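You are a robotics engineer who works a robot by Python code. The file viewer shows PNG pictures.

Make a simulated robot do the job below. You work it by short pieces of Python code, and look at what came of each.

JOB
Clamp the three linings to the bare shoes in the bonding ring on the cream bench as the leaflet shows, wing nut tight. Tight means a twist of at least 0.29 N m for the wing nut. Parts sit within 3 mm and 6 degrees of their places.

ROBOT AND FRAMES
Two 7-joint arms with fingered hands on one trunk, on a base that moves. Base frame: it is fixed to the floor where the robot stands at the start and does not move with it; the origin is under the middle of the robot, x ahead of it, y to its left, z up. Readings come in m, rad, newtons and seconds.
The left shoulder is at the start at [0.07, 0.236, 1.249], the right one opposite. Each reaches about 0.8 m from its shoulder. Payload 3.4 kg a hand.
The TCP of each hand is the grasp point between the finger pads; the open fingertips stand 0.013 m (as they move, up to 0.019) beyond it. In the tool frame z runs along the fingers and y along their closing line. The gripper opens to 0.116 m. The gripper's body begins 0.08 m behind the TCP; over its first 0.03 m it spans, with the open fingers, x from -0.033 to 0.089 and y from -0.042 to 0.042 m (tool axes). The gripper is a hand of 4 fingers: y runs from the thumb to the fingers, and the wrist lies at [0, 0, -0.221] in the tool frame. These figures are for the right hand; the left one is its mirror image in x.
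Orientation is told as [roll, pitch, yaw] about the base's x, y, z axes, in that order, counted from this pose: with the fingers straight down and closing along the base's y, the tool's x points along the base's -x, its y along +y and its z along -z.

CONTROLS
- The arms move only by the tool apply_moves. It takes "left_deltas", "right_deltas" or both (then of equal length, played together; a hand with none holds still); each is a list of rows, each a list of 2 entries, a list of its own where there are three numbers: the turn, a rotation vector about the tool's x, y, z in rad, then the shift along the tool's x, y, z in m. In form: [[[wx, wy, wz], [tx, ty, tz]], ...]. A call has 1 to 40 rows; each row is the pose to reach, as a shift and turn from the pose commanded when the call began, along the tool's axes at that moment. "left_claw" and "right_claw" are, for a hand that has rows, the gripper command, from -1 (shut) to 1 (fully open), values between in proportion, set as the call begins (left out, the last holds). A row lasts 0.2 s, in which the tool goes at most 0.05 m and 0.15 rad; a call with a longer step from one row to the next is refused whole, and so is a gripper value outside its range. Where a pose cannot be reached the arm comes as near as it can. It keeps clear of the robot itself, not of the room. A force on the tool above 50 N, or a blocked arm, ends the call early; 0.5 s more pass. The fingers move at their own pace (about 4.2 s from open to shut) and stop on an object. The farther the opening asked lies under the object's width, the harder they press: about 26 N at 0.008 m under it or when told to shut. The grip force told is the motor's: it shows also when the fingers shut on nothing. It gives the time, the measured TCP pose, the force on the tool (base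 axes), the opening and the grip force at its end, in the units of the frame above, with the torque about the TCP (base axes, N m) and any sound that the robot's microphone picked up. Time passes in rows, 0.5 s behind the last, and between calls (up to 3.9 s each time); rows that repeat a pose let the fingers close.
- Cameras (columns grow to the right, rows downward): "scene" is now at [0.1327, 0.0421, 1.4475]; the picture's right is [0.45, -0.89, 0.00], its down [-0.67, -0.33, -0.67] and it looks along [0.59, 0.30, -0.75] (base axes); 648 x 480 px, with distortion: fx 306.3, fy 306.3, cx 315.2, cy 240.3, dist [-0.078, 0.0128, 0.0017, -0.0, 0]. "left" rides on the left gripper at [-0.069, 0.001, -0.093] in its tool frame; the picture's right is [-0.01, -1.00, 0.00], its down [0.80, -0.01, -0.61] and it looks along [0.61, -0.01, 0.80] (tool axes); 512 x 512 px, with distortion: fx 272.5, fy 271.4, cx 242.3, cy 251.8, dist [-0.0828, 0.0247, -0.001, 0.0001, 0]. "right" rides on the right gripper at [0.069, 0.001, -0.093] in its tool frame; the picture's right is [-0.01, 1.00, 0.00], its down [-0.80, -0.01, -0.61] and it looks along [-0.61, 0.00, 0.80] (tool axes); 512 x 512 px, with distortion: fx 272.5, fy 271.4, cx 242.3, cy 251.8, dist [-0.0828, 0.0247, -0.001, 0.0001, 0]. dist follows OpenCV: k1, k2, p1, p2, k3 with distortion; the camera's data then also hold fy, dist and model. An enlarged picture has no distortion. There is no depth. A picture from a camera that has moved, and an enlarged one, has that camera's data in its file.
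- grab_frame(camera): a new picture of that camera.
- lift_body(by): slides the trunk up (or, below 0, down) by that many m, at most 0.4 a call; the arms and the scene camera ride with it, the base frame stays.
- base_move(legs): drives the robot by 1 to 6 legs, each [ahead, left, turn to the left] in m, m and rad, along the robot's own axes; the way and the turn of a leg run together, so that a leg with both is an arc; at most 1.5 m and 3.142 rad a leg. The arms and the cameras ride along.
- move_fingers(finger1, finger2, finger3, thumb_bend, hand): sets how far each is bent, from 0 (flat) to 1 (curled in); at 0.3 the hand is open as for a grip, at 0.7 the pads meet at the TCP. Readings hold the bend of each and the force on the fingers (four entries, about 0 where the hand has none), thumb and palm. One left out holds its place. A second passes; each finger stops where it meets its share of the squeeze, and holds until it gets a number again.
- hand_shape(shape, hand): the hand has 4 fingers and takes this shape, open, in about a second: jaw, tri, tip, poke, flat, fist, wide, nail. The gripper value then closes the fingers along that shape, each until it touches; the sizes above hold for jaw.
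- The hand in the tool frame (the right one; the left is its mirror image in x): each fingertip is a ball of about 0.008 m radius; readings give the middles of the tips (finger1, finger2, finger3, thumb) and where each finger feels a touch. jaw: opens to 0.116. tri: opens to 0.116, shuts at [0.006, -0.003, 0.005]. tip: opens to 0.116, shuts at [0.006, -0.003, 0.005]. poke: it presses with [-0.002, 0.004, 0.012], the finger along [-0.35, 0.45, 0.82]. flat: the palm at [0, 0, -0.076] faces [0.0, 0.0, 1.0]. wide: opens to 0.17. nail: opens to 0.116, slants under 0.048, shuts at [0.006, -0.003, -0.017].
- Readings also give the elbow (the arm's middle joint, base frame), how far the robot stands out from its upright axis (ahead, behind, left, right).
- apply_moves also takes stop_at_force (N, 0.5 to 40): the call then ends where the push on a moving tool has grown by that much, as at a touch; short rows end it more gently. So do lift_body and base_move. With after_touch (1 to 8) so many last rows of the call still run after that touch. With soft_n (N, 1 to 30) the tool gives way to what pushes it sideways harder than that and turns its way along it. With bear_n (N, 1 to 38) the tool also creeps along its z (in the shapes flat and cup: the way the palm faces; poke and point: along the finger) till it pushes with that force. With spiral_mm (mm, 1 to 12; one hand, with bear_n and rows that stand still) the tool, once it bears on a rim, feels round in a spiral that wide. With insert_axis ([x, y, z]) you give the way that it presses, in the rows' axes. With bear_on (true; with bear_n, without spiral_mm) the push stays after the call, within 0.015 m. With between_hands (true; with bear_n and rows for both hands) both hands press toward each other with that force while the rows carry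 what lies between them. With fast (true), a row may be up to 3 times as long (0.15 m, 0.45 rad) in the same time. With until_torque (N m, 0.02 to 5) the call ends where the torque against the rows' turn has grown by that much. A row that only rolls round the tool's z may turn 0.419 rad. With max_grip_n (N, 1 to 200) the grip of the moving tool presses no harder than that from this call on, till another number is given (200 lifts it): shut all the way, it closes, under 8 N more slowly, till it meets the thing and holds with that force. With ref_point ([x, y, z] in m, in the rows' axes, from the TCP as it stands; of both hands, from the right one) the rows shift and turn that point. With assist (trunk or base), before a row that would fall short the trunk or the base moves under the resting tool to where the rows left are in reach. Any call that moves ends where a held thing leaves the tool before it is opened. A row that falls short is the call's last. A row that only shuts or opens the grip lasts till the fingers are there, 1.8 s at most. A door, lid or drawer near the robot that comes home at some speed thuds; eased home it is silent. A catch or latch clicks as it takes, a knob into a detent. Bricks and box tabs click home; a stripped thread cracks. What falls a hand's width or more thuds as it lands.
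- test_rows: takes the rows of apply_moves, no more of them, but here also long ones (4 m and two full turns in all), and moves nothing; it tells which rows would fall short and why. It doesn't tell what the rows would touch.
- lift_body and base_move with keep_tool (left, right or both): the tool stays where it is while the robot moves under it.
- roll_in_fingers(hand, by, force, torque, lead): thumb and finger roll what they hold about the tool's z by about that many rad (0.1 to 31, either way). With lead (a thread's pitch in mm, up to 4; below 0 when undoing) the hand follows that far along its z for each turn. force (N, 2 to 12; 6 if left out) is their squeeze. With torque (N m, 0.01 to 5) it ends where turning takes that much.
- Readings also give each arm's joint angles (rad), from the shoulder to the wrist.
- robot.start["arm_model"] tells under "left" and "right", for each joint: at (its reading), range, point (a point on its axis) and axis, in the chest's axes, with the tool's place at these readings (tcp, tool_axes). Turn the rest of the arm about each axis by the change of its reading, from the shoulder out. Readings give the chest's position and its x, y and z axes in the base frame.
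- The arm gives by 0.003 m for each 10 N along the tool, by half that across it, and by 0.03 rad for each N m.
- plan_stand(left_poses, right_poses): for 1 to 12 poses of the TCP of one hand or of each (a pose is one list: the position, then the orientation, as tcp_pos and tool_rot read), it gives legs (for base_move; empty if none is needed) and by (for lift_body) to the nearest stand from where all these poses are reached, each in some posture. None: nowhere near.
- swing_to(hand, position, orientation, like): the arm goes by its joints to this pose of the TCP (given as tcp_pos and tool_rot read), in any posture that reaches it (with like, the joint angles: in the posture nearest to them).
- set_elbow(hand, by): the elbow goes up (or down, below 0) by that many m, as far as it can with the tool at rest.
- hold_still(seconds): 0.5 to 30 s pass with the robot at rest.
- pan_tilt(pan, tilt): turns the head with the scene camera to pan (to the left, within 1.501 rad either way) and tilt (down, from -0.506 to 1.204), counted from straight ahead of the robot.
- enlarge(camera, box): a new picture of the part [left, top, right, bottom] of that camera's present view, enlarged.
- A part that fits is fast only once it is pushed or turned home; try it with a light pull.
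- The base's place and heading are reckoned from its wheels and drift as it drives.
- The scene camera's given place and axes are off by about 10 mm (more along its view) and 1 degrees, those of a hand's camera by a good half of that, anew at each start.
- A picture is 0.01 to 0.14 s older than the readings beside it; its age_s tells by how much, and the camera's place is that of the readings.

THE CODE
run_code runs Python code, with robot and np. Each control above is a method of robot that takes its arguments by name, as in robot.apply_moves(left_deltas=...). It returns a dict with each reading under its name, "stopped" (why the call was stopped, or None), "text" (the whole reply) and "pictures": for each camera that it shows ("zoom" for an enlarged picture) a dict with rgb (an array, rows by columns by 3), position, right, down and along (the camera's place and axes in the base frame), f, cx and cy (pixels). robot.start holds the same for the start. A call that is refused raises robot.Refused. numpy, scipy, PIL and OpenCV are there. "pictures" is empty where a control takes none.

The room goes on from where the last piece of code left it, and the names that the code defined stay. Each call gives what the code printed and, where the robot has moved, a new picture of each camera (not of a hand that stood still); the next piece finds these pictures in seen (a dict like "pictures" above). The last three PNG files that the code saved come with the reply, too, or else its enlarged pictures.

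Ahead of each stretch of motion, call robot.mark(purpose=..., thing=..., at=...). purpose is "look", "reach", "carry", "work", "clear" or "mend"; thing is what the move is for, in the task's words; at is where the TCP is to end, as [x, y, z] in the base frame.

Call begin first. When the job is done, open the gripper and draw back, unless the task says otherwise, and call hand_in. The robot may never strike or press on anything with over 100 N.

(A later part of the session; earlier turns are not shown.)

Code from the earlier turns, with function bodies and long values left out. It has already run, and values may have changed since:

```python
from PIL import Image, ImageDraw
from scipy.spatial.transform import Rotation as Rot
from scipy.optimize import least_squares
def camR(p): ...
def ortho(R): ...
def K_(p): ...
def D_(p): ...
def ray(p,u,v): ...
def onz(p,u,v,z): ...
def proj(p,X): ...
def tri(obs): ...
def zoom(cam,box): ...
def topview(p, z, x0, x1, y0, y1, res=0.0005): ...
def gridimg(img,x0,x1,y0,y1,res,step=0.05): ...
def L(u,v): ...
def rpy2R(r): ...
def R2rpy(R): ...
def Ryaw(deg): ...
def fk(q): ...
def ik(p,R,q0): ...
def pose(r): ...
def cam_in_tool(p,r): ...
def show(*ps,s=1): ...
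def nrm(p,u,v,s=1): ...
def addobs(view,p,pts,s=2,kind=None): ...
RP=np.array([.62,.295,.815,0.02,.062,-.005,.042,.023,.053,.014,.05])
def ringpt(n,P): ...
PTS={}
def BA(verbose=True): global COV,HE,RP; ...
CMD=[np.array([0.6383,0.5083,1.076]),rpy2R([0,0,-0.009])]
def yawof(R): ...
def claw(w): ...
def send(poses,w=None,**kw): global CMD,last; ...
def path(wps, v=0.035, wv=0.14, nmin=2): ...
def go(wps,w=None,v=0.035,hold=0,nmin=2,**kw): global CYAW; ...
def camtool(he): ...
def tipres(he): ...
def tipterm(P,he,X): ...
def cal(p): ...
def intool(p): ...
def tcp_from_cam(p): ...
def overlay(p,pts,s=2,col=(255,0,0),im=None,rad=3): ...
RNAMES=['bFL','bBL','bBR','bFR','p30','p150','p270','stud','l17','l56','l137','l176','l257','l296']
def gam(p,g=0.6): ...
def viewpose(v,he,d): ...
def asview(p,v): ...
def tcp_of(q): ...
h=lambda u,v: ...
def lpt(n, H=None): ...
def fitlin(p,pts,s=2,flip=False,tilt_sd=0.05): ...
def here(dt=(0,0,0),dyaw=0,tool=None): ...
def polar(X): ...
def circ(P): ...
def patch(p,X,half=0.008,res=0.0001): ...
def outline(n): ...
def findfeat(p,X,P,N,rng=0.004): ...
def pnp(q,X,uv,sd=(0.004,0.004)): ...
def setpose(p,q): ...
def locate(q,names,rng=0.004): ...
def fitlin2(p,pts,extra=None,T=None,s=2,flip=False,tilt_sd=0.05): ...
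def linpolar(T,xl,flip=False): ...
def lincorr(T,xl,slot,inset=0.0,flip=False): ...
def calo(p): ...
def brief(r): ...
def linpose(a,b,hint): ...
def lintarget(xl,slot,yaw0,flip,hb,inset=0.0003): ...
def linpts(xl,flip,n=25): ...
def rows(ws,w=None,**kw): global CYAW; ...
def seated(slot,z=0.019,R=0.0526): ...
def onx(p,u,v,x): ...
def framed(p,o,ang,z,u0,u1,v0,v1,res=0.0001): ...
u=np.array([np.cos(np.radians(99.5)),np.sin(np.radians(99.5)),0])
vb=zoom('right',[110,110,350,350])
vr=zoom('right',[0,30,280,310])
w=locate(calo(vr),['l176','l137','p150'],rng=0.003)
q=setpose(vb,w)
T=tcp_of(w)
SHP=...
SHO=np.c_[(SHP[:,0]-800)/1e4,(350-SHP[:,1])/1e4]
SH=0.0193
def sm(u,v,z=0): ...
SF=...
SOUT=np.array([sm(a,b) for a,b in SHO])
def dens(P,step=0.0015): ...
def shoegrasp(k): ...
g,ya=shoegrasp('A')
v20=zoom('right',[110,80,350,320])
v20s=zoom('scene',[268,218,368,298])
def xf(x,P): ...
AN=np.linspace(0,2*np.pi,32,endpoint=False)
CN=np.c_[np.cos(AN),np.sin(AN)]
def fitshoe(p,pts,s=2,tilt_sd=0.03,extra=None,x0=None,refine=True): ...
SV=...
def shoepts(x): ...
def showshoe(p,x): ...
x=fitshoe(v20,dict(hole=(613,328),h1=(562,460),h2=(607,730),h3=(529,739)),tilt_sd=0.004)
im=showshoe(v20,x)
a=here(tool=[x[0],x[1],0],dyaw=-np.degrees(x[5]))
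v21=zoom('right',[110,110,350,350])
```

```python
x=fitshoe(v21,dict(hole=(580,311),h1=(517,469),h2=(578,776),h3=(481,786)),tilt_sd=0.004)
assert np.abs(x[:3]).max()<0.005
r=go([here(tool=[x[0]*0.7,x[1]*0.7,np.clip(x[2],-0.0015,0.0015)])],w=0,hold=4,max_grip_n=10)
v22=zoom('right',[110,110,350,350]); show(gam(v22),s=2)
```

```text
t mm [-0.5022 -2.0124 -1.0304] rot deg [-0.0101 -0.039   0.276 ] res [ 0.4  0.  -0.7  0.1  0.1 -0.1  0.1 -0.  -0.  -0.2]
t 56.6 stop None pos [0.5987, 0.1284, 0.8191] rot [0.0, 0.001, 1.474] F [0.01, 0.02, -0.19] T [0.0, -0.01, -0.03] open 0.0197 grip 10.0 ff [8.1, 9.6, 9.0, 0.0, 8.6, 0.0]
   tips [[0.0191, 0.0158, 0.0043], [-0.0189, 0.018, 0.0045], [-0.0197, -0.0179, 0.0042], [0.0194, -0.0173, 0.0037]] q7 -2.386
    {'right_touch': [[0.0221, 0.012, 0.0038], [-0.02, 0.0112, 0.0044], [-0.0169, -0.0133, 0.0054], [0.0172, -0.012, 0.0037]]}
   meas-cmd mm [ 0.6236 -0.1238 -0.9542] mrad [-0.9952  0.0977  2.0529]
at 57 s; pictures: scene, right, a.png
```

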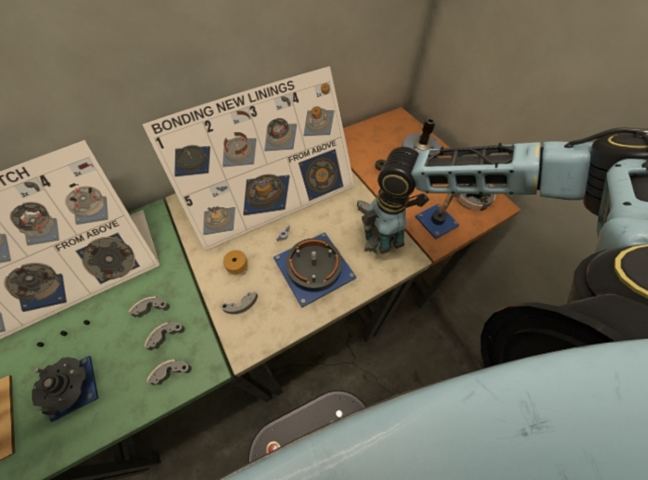

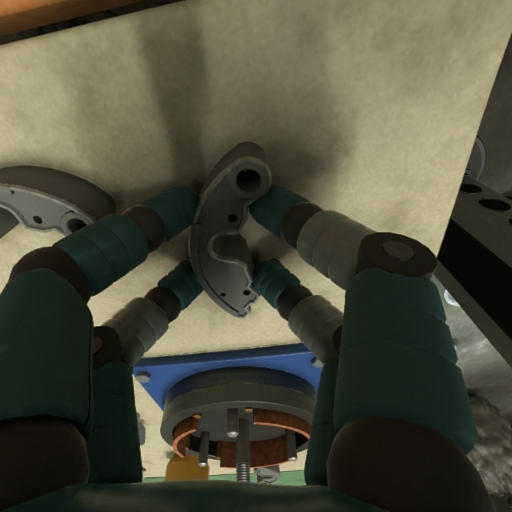

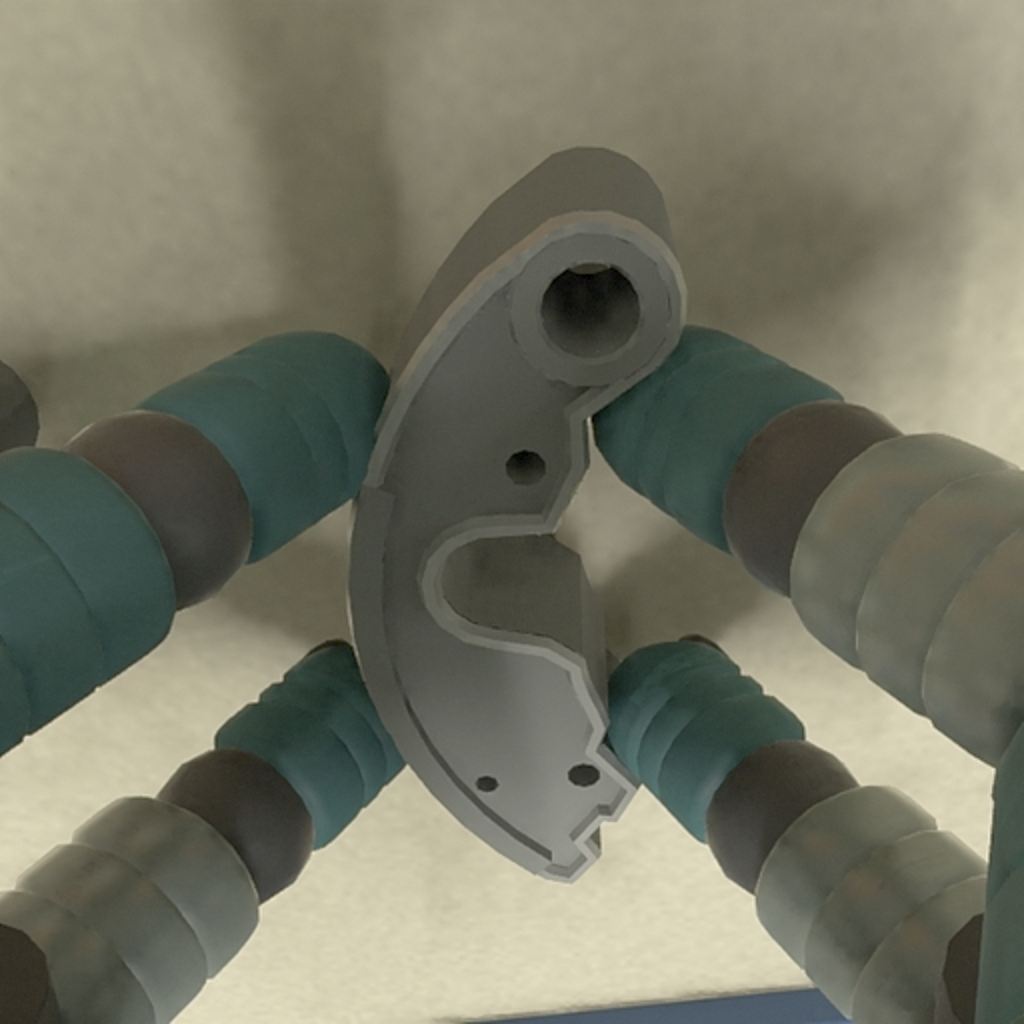

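```python
xs=fitshoe(v22,dict(hole=(591,311),h1=(525,467),h2=(583,774),h3=(486,784)),tilt_sd=0.01)
def shoestate(T,xs,pin):
    W=lambda P:T[0]+xf(xs,P)@T[1].T
    hb=W(sm(0,0,SH)); ht=W(sm(0,0,0)); e=hb-W(sm(-.0546,0,SH)); P=ringpt('p%d'%pin,RP)
    sw=(np.degrees(np.arctan2(e[1],e[0])-RP[3])-(pin-38.85)+180)%360-180
    return hb,ht,sw,P,W
def shoecorr(T,xs,pin,swing,verbose=True):
    hb,ht,sw,P,W=shoestate(T,xs,pin); dy=swing-sw; c=hb*0.8+ht*0.2
    d=P-(T[0]+Rot.from_rotvec([0,0,np.radians(dy)]).apply(c-T[0])); d[2]=RP[2]-hb[2]
    if verbose:
        B=W(dens(SOUT)+[0,0,SH]); pb=polar(B); rel=(pb[:,1]-pin)%360; nxt=ringpt('p%d'%((pin+120)%360),RP)
        print('eye-pin mm bottom',(hb-P)[:2]*1e3,'top',(ht-P)[:2]*1e3,'eye height %.1f tip height %.1f swing %.2f'%((hb[2]-RP[2])*1e3,pb[0,2],sw))
        print('  outer r at 32,66,100 deg',[pb[np.abs(rel-a)<2.5,0].max().round(1) for a in(32,66,100)],'tip to next pin centre %.1f'%(np.linalg.norm((B-nxt)[:,:2],axis=1).min()*1e3),'shift',d*1e3,'dyaw %.2f'%dy)
    return d,dy
def shoetarget(xs,pin,swing,yaw0,hb):
    d,dy=shoecorr((np.zeros(3),Ryaw(yaw0)),xs,pin,swing,False); return [d[0],d[1],d[2]+hb,yaw0+dy]
tg=shoetarget(xs,270,3.5,57,0.028); print(tg)
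robot.mark(purpose='carry',thing='first shoe onto its pin',at=[tg[0],tg[1],tg[2]-0.017])
r=go([[0.600,0.132,0.855,83],[0.622,0.21,0.891,68],[tg[0]-0.001,tg[1]-0.004,0.885,tg[3]],[tg[0]+0.0005,tg[1]+0.001,tg[2],tg[3]]],v=0.024,hold=1)
v23=zoom('right',[110,110,350,350]); v23r=zoom('right',[150,20,500,370]); v23s=zoom('scene',[268,218,368,298]); show(gam(v23),gam(v23r),gam(v23s),s=2)
```

```text
t mm [-0.7892 -1.3148 -0.3698] rot deg [-0.223  -0.2267  0.5937] res [ 0.3 -0.4 -0.4  0.7 -0.6 -0.3  0.7  0.1 -0.4 -0.4]
[np.float64(0.6348262266809175), np.float64(0.2745138458319222), np.float64(0.8667152776902666), np.float64(58.45537747698444)]
t 59.3 stop None pos [0.6356, 0.2768, 0.8636] rot [0.004, 0.003, 1.028] F [-0.4, -0.2, -0.4] T [0.02, -0.01, 0.0] open 0.0196 grip 9.9 ff [8.0, 9.6, 9.0, 0.1, 8.5, 0.1]
   tips [[0.0191, 0.0158, 0.0043], [-0.0189, 0.018, 0.0045], [-0.0197, -0.0179, 0.0042], [0.0194, -0.0173, 0.0037]] q7 -1.627
    {'right_touch': [[0.0212, 0.012, 0.0042], [-0.0201, 0.0123, 0.0053], [-0.0172, -0.0123, 0.0054], [0.0174, -0.0122, 0.004]]}
   meas-cmd mm [ 0.2738  1.2862 -3.1153] mrad [-0.4834  4.9766  7.7552]
at 59 s; pictures: scene, right, a.png, b.png, c.png
```

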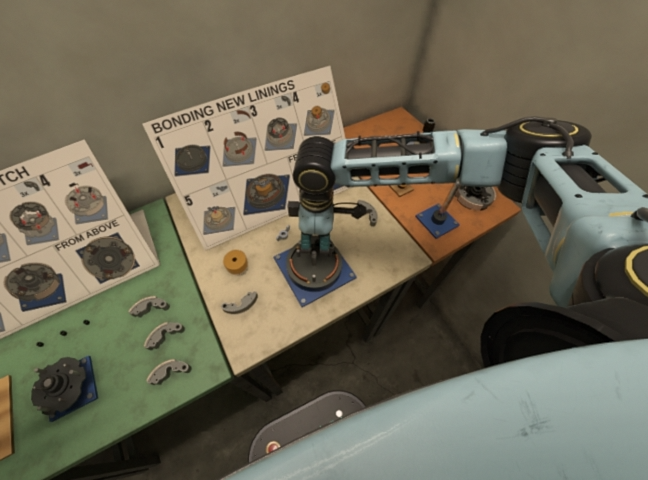

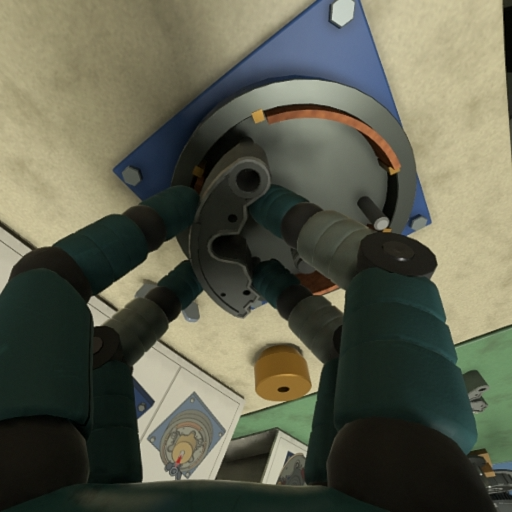

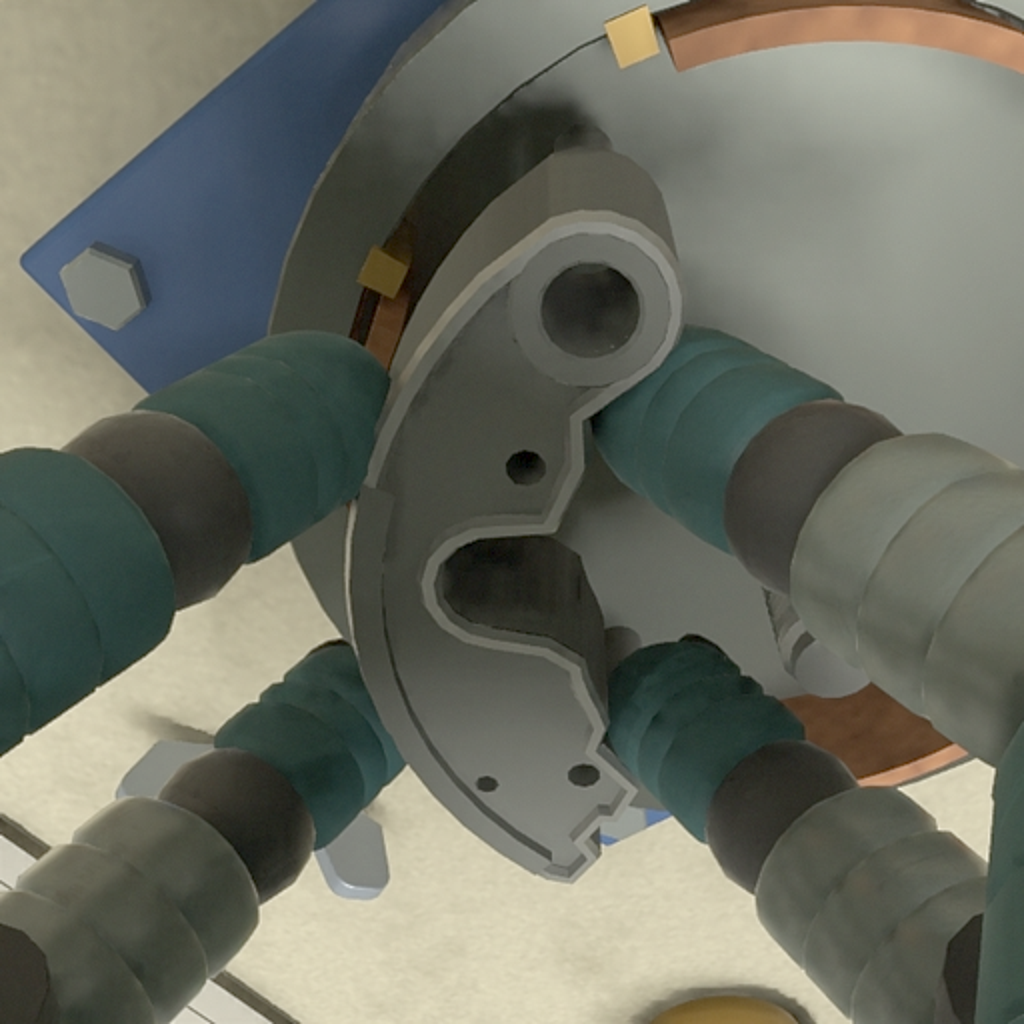

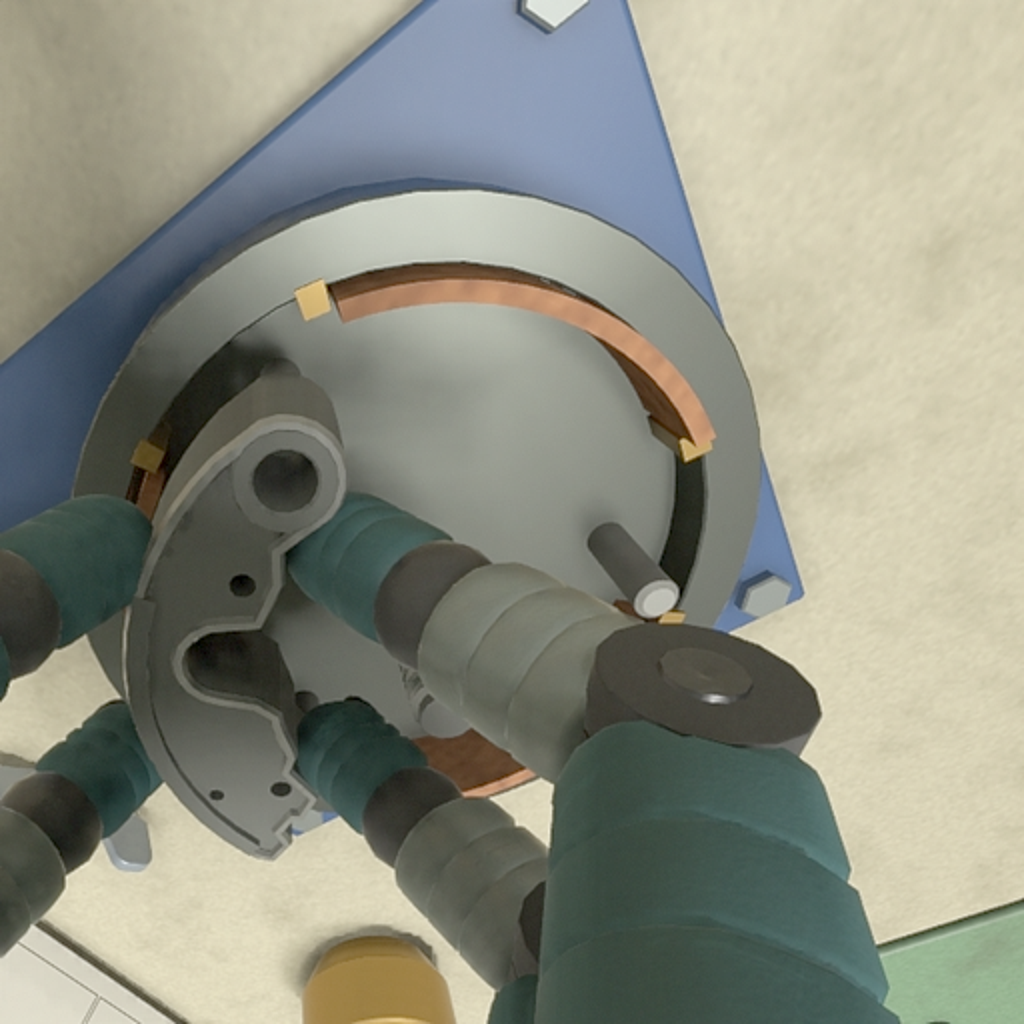

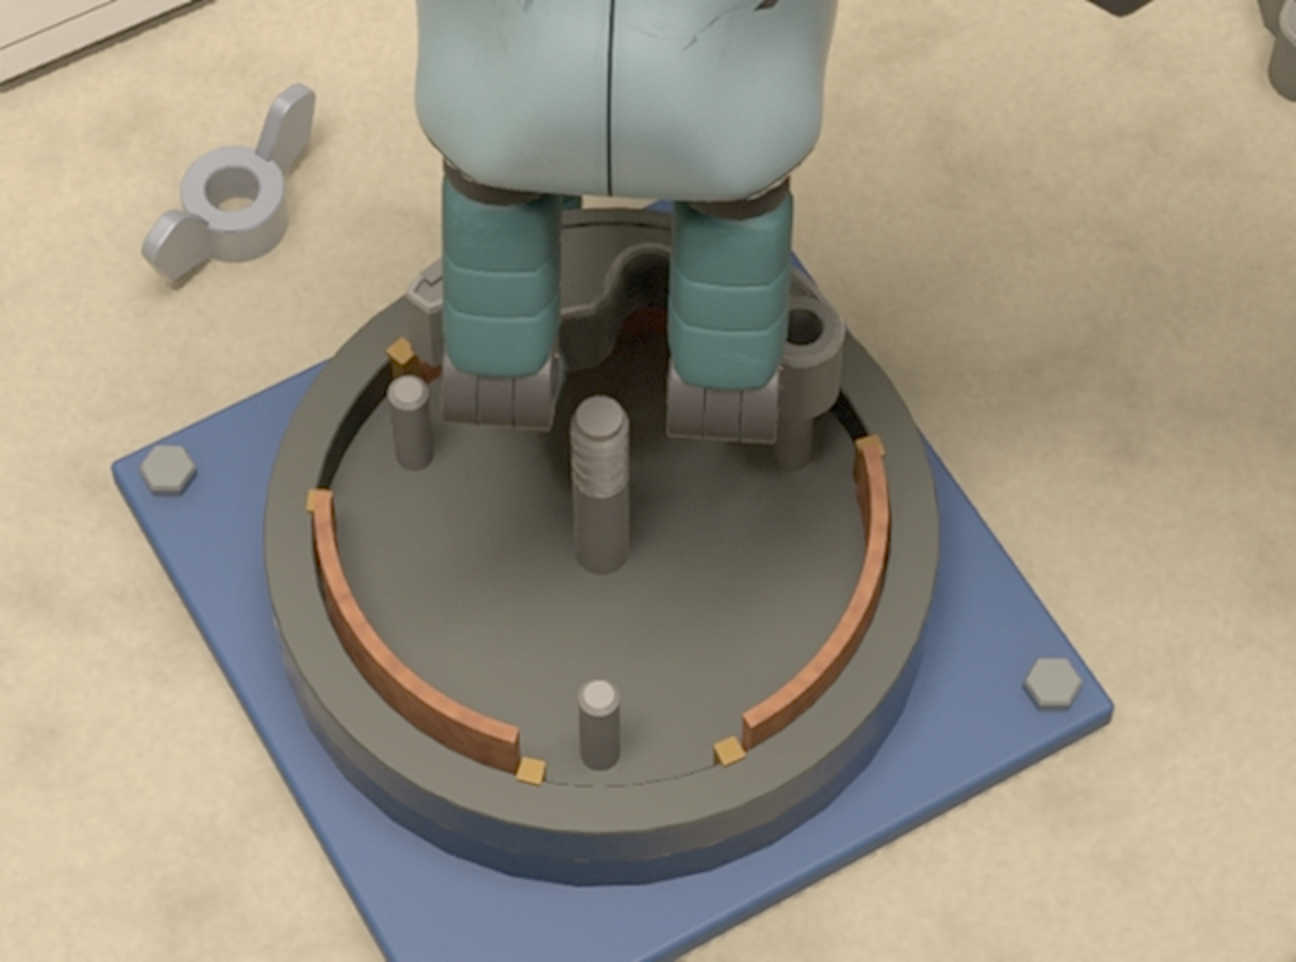

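```python
addobs('r23',v23,dict(l257=(632,37),l296=(384,273),bBR=(100,291)))
addobs('r23',v23r,dict(p150=(658,600),bFL=(769,597)))
addobs('r23',seen['right'],dict(bFR=(343,11)),s=1)
addobs('s23',v23s,dict(bBL=(167.5,467.5),bFR=(1053.5,680.5),p150=(599,694.5),p30=(408.5,390.5),stud=(599.5,416),l176=(729.5,750.5),l137=(531,770.5),l17=(402.5,351.5),nut=(232,187.5)))
BA()
def outline(n):
    if n[0] in 'lb':
        X=ringpt(n,RP); P=[];N=[]
        k_,a,dd,ss=(4,np.arctan2(X[1]-RP[1],X[0]-RP[0]),0.00208,0.0016) if n[0]=='l' else (6,RP[3]+np.pi/2,0.0043,0.002)
        for k in range(k_):
            nn=np.array([np.cos(a+k*2*np.pi/k_),np.sin(a+k*2*np.pi/k_)]); tt=np.array([-nn[1],nn[0]])
            for s in np.linspace(-ss,ss,8 if k_==4 else 5): P.append(nn*dd+tt*s);N.append(nn)
        return np.array(P),np.array(N)
    return CN*(0.0026 if n[0]=='p' else 0.0037),CN
T=tcp_of(asview(v23,'r23')); print(T[0],R2rpy(T[1])); OFF=T[0]-tcp_of(cal(v23))[0]
xs=fitshoe(v23,dict(hole=(591,311),h1=(525,467),h2=(583,774),h3=(486,784)),tilt_sd=0.01)
d,dy=shoecorr(T,xs,270,3.5)
q=asview(v23s,'s23'); q['rgb']=gam(v23s); P=T[0]+shoepts(xs)@T[1].T; n=len(P)//2
im=overlay(q,P[n:],rad=1,col=(0,0,255),im=overlay(q,P[:n],rad=1))
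show(showshoe(v23,xs),im.crop((350,150,950,550)).resize((1200,800),Image.BICUBIC))
```

```text
rms px 0.35231030263333146 []
{'cx': (0.6101, 0.0006), 'cy': (0.2943, 0.0006), 'z0': (0.8198, 0.0011), 'th': (0.0566, 0.0036), 'b': (0.0616, 0.0), 'zb': (-0.0091, 0.0002), 'rp': (0.0413, 0.0001), 'zp': (0.0233, 0.0002), 'rl': (0.0523, 0.0001), 'zl': (0.0123, 0.0002), 'zs': (0.0499, 0.0003)}
HE [ 0.0042 -0.0011  0.0055  0.0085  0.0066  0.0045] [0.0004 0.0004 0.001  0.0013 0.0024 0.003 ]
r1 [-0.      0.0013  0.0005  0.0002  0.0007  0.0017]
s1 [ 0.0015 -0.0007 -0.0048  0.0073 -0.0009 -0.0017]
s0 [-0.003  -0.0054 -0.0032  0.0054  0.0066  0.0054]
r0 [-0.0035 -0.0015 -0.0027  0.0051  0.0098  0.0074]
r2 [-0.0005  0.0004  0.0013 -0.0008 -0.0003  0.001 ]
r3 [-0.0002  0.0003 -0.0008  0.0011  0.0028  0.0009]
r6 [ 0.0007 -0.0022 -0.0002 -0.0002 -0.0008  0.0013]
s6 [ 0.001  -0.0011 -0.0042  0.0083 -0.0011 -0.0019]
r12 [ 0.0009 -0.0015  0.0003 -0.0009 -0.0017 -0.002 ]
s12 [ 0.0011 -0.0014 -0.0044  0.0089 -0.0011 -0.0023]
r18 [-0.0003  0.0007  0.0001 -0.0002  0.0009 -0.0018]
s18 [ 0.0013  0.0015 -0.0065  0.0038 -0.0018 -0.0028]
r23 [-0.0005  0.0004 -0.0008  0.001   0.0013 -0.001 ]
s23 [ 0.001  -0.0007 -0.0042  0.0076 -0.0011 -0.0019]
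[0.6354 0.2745 0.8642] [0.0044 0.004  1.0286]
t mm [-0.8699 -1.2868 -0.271 ] rot deg [-0.227  -0.2293  0.5767] res [ 0.4 -0.5 -0.4  0.7 -0.6 -0.3  0.7  0.1 -0.4 -0.4]
eye-pin mm bottom [ 0.4133 -0.0916] top [ 0.5506 -0.1758] eye height 25.4 tip height 25.4 swing 3.96
  outer r at 32,66,100 deg [np.float64(47.8), np.float64(47.1), np.float64(46.7)] tip to next pin centre 6.3 shift [ -0.2674  -0.0741 -25.4285] dyaw -0.46
at 59 s; pictures: a.png, b.png
```

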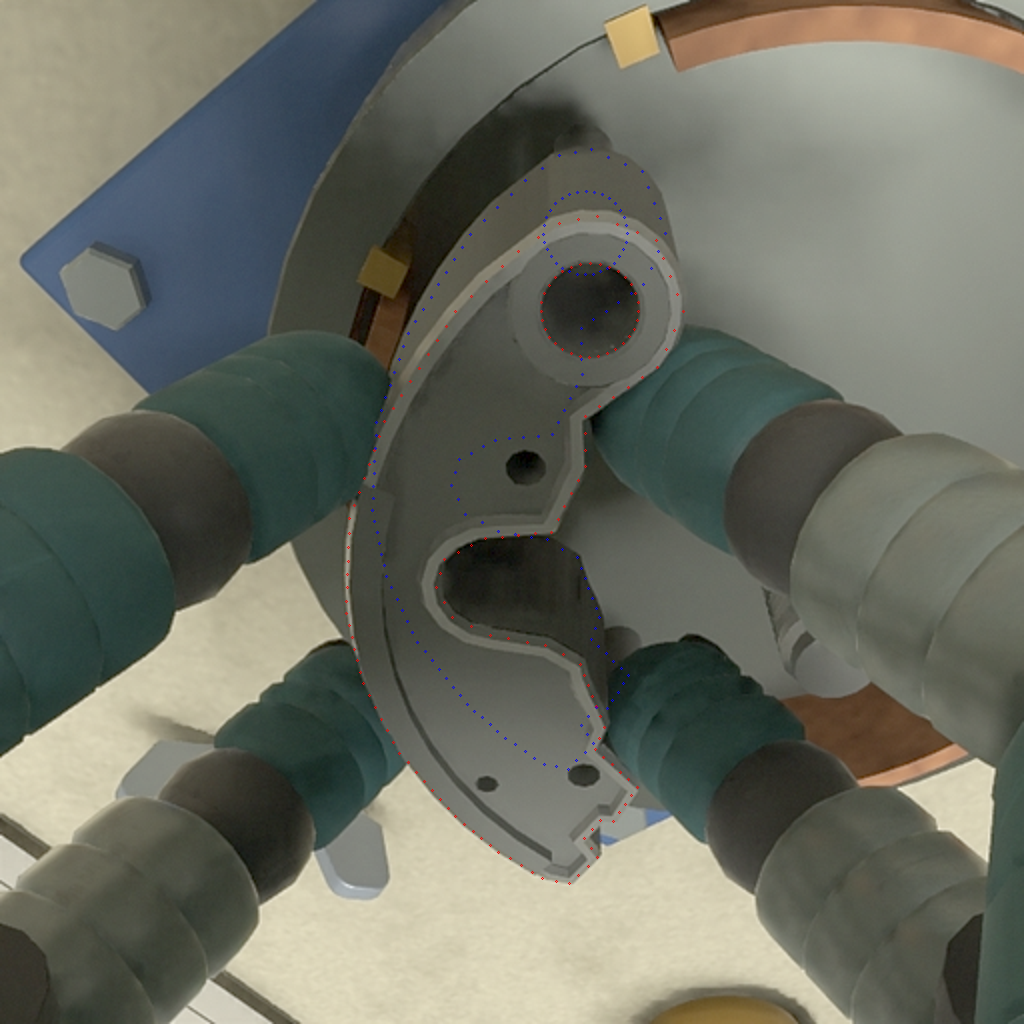

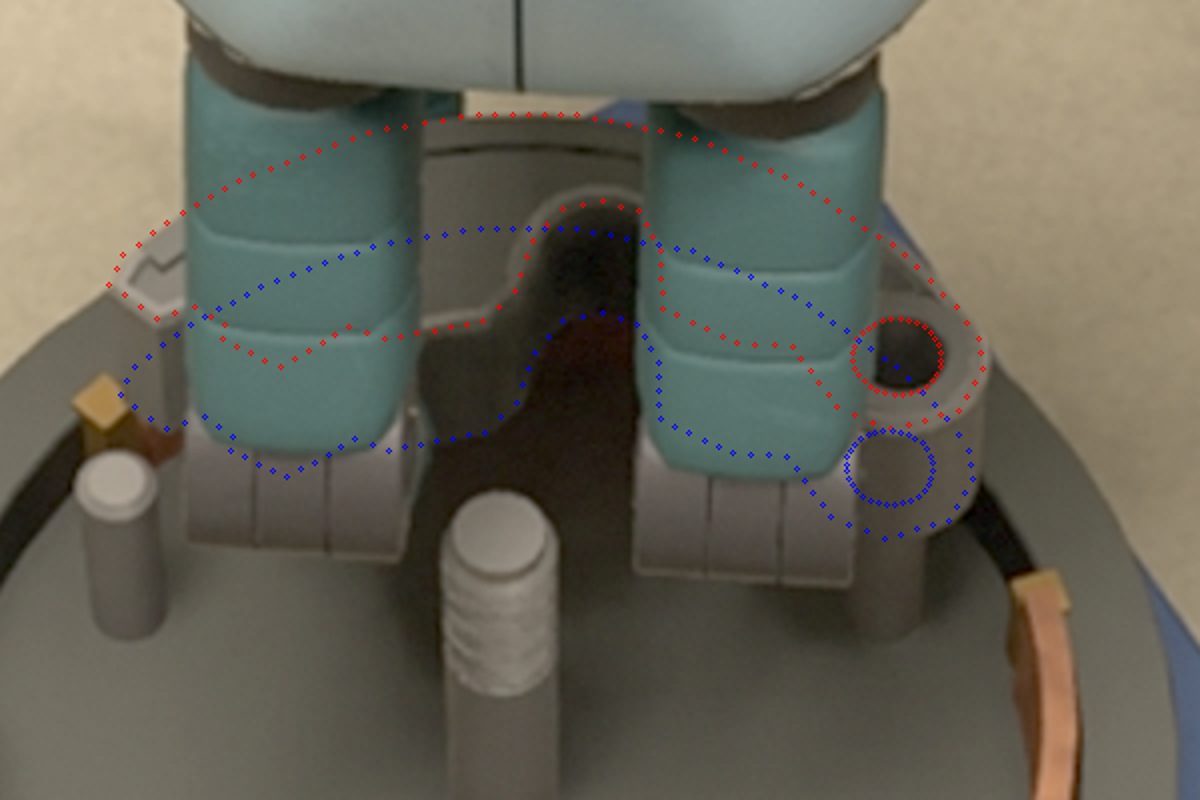

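```python
def about(xs,d,z,dy):
    e=CMD[1]@xf(xs,sm(0,0,SH)); sh=e-Rot.from_rotvec([0,0,np.radians(dy)]).apply(e)
    return here([d[0]+sh[0],d[1]+sh[1],-z],dy)
hb,ht,sw,P,W=shoestate(T,xs,270); e=(P-hb)[:2]
r=rows([about(xs,e,z,a) for z,a in [(0.001,0),(0.0025,0),(0.004,0),(0.006,0),(0.008,0),(0.009,-1.0),(0.0098,-2.2),(0.0105,-3.2),(0.0115,-3.2),(0.0125,-3.2),(0.0135,-3.2),(0.0145,-3.2)]],stop_at_force=4)
vr=zoom('right',[100,0,460,360]); w=locate(calo(vr),['l257','l296','bBR','p150','bFL'],rng=0.003)
T=tcp_of(w); shoecorr(T,xs,270,0.5)
vb=zoom('right',[110,110,350,350]); vs=zoom('scene',[268,218,368,298])
show(showshoe(vb,xs),overlay(w,[ringpt(n,RP) for n in RNAMES]),gam(vs))
```

```text
t 62.1 stop None pos [0.636, 0.2757, 0.8505] rot [0.001, 0.005, 0.963] F [0.8, -1.0, -0.5] T [0.02, -0.05, 0.04] open 0.0196 grip 10.2 ff [7.8, 9.8, 11.1, 0.0, 8.7, 0.0]
   tips [[0.0191, 0.0158, 0.0043], [-0.0189, 0.018, 0.0045], [-0.0188, -0.0173, 0.0043], [0.0194, -0.0173, 0.0037]] q7 -1.569
    {'right_touch': [[0.0222, 0.01, 0.0036], [-0.0193, 0.013, 0.005], [-0.0171, -0.0146, 0.0052], [0.0163, -0.0126, 0.0045]]}
   meas-cmd mm [-0.0664  1.3881 -1.7153] mrad [-3.536   3.6738 -1.3908]
{'l257': (1.03, [0.4, -0.3]), 'l296': (0.49, [-0.4, 1.8]), 'bBR': (0.58, [0.2, -0.2]), 'p150': (0.75, [-2.2, 3.2]), 'bFL': (0.62, [0.2, -0.4])}
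eye-pin mm bottom [-0.1974  0.6356] top [-0.05  0.65] eye height 11.9 tip height 11.5 swing 0.36
  outer r at 32,66,100 deg [np.float64(48.3), np.float64(48.5), np.float64(48.9)] tip to next pin centre 8.9 shift [  0.1199  -0.582  -11.8611] dyaw 0.14
at 62 s; pictures: scene, right, a.png, b.png, c.png
```

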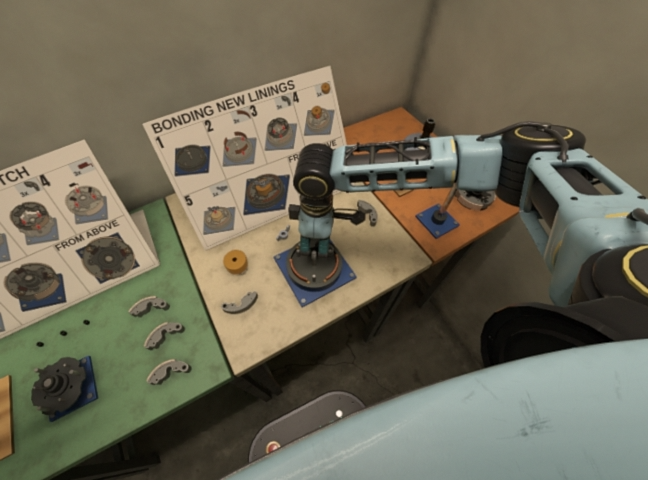

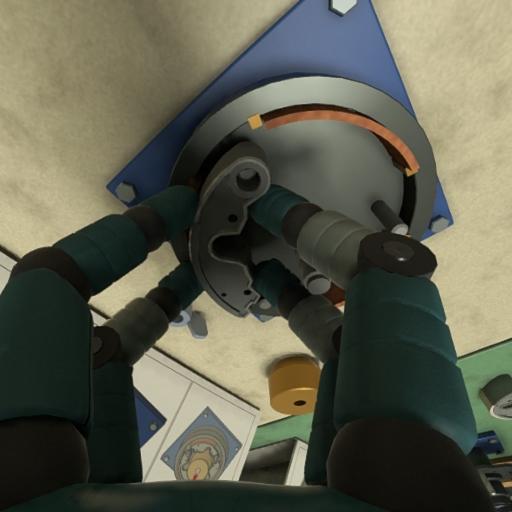

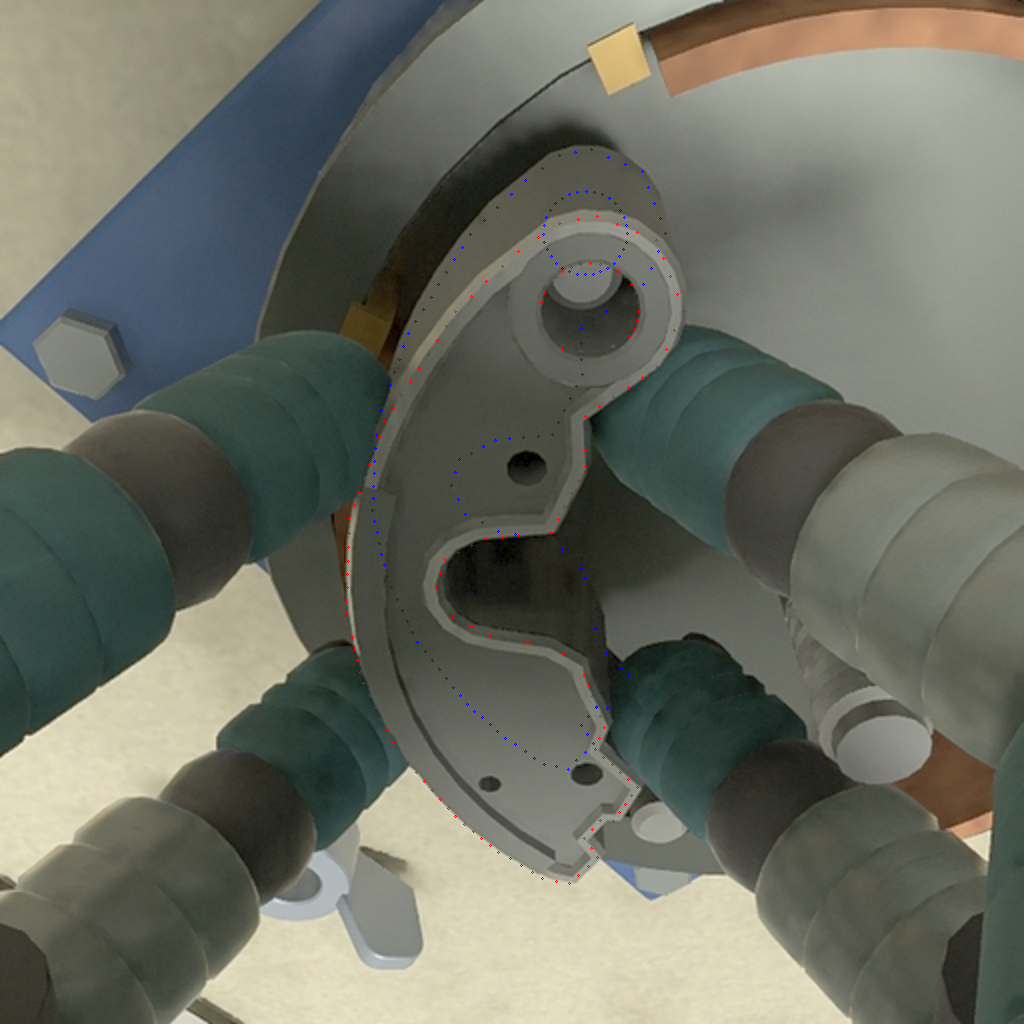

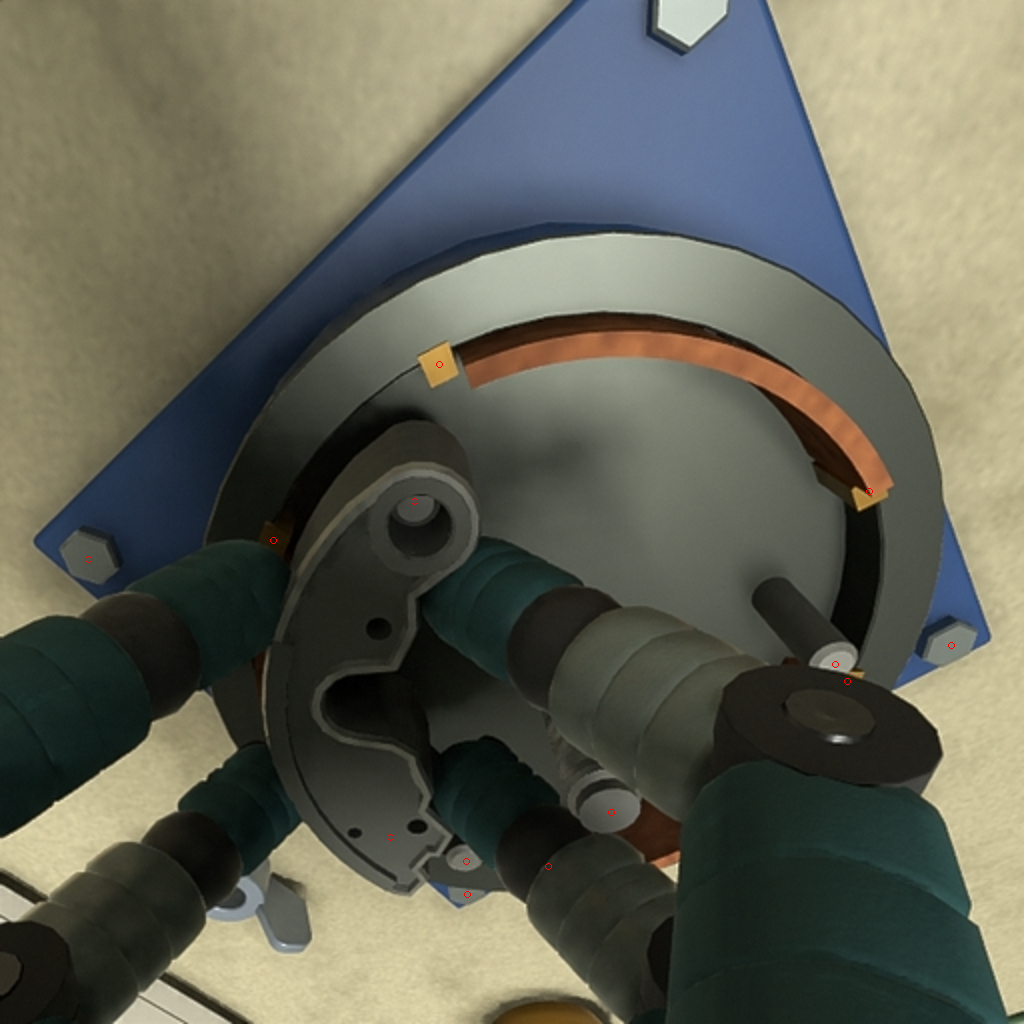

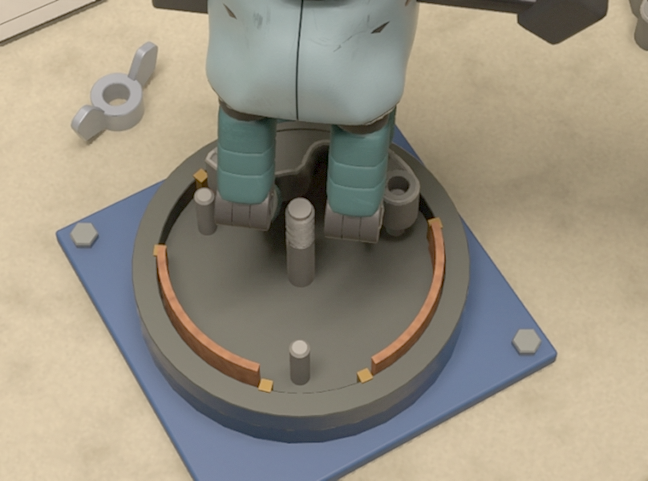

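```python
robot.mark(purpose='clear',thing='first shoe',at=here()[:3])
r=rows([here([0,0,0.0003])],w=0.028)
vr=zoom('right',[100,0,460,360]); w=locate(calo(vr),['l257','p270','bBR','stud','bFL'],rng=0.003)
T=tcp_of(w)
vb=zoom('right',[110,110,350,350]); vs=zoom('scene',[268,218,368,298])
show(gam(vb),gam(vs),s=2)
```

```text
t 63.2 stop None pos [0.6363, 0.2743, 0.8506] rot [-0.001, 0.008, 0.965] F [-0.3, 0.4, -0.5] T [0.02, -0.01, -0.01] open 0.0275 grip 0.0 ff [0.0, 0.0, 0.0, 0.0, 0.0, 0.0]
   tips [[0.0188, 0.021, 0.0053], [-0.0194, 0.0221, 0.0053], [-0.0183, -0.0223, 0.0051], [0.0185, -0.0213, 0.0044]] q7 -1.571
   meas-cmd mm [ 0.2336 -0.0119 -1.9153] mrad [-7.1447  3.7355  0.6157]
{'l257': (1.03, [-0.0, 0.3]), 'p270': (1.0, [-0.1, -0.1]), 'bBR': (0.6, [-0.0, -0.1]), 'stud': (0.68, [0.1, -0.0]), 'bFL': (0.68, [0.1, -0.1])}
at 63 s; pictures: scene, right, a.png, b.png
```

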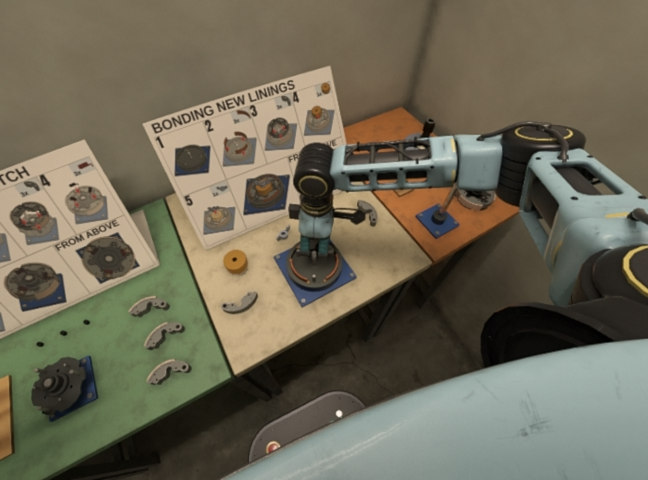

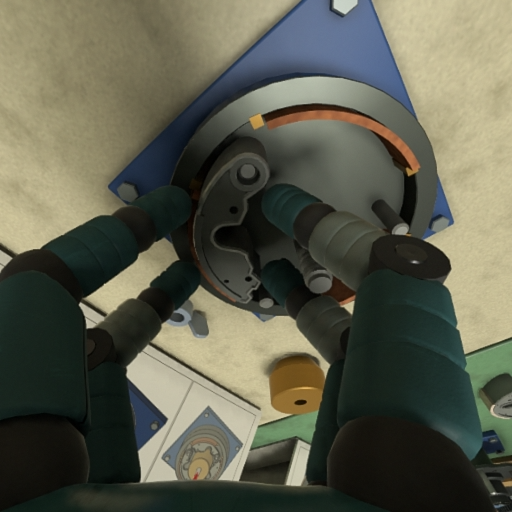

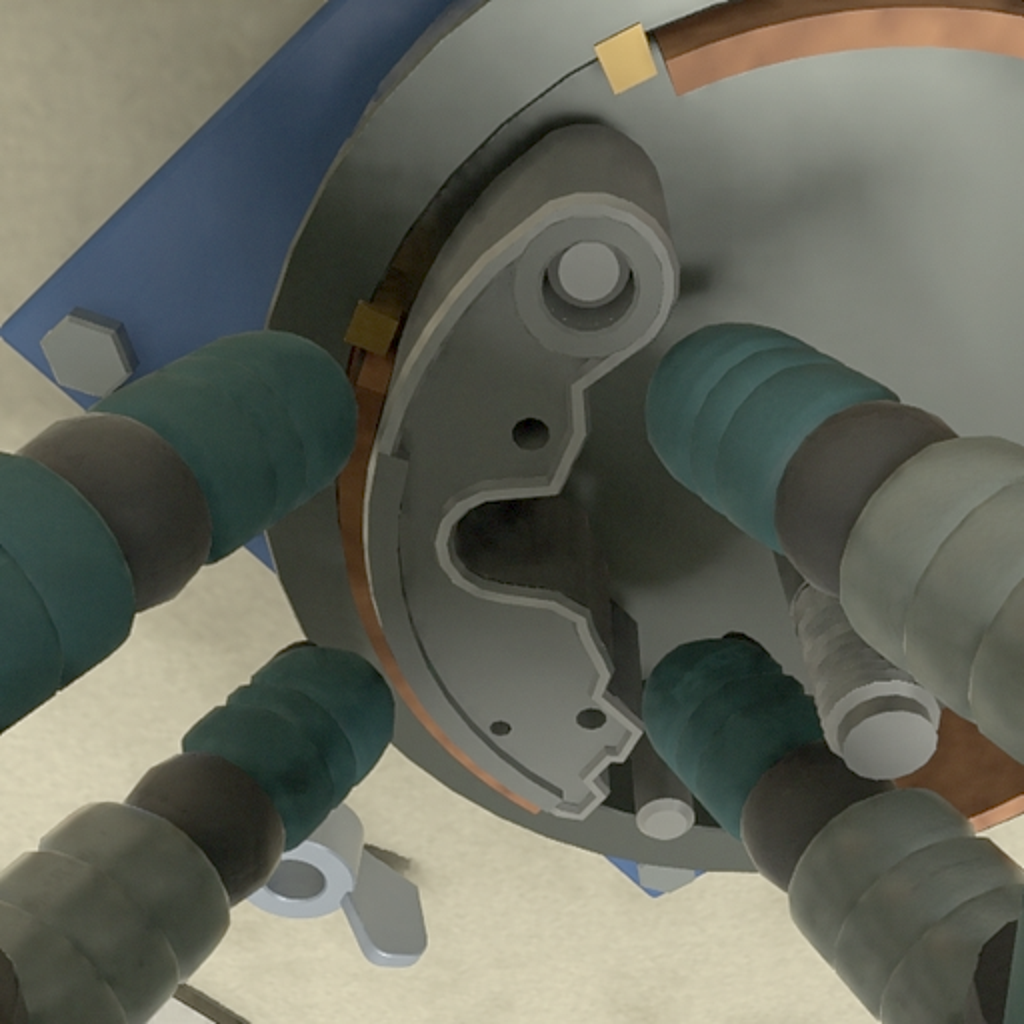

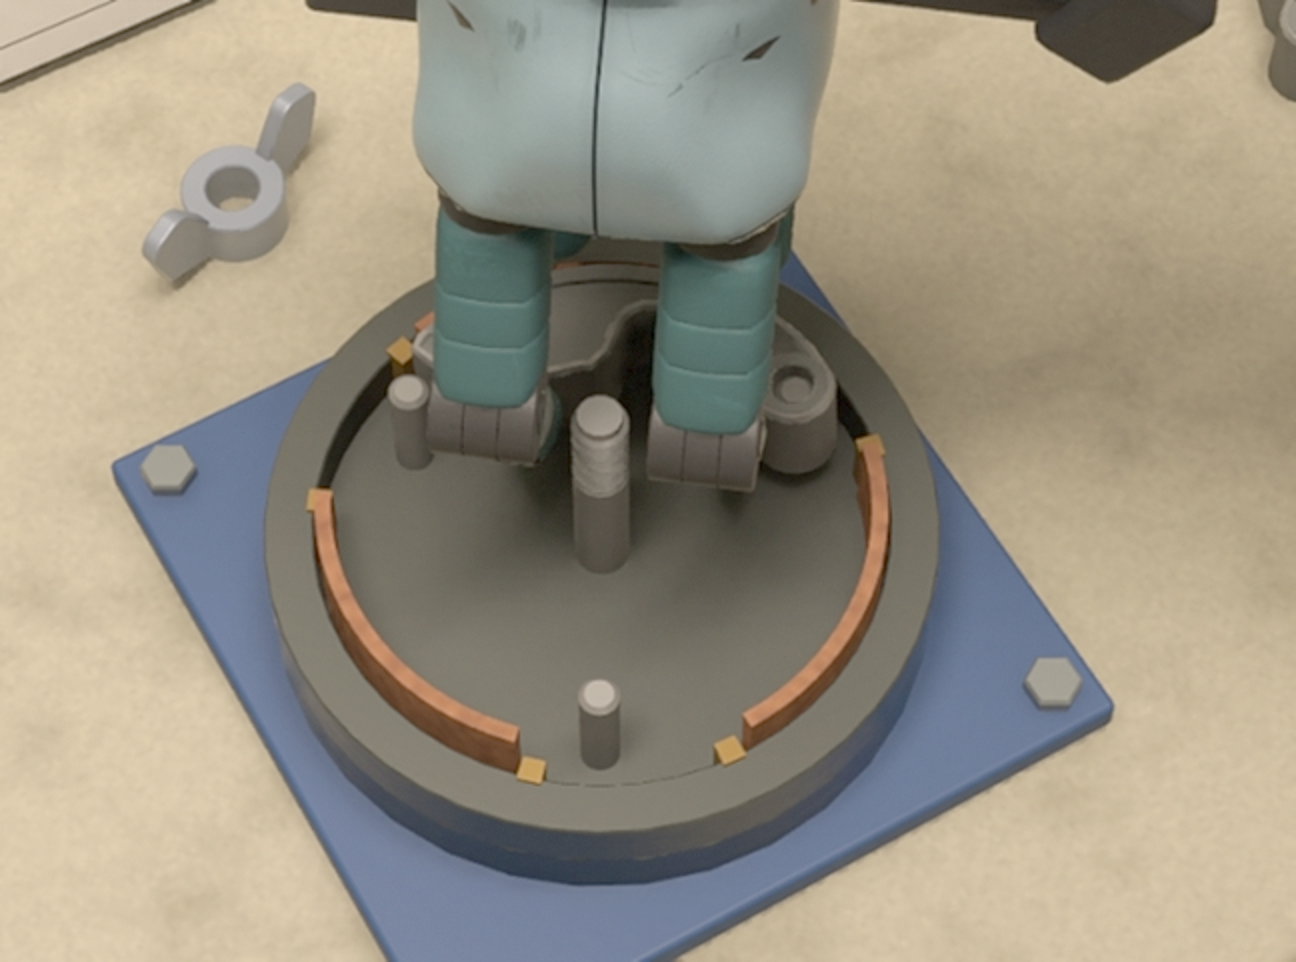

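```python
x=fitshoe(vb,dict(hole=(590,285),h1=(531,434),h2=(591,718),h3=(500,728)),tilt_sd=0.1)
shoecorr(T,x,270,0.5)
q=asview(vs,'s23'); q['rgb']=gam(vs); P=T[0]+shoepts(x)@T[1].T; n=len(P)//2
im=overlay(q,P[n:],rad=1,col=(0,0,255),im=overlay(q,P[:n],rad=1))
show(showshoe(vb,x),im.crop((350,150,950,550)).resize((1200,800),Image.BICUBIC))
print('stud in tool',T[1].T@(ringpt('stud',RP)-T[0]),'pin',T[1].T@(ringpt('p270',RP)-T[0]))
```

```text
t mm [-1.3225 -0.6549  7.8326] rot deg [-0.0314  2.8889 -0.5419] res [ 0.6  0.8 -1.  -1.1  0.4 -0.1 -0.   0.4 -0.   0.5]
eye-pin mm bottom [-0.3059 -0.4284] top [0.3405 0.4628] eye height 6.0 tip height 1.9 swing 1.45
  outer r at 32,66,100 deg [np.float64(48.7), np.float64(48.1), np.float64(47.6)] tip to next pin centre 8.7 shift [ 0.5146 -0.1518 -5.962 ] dyaw -0.95
stud in tool [-0.0021  0.0335 -0.0186] pin [0.0303 0.0081 0.0082]
at 63 s; pictures: a.png, b.png
```

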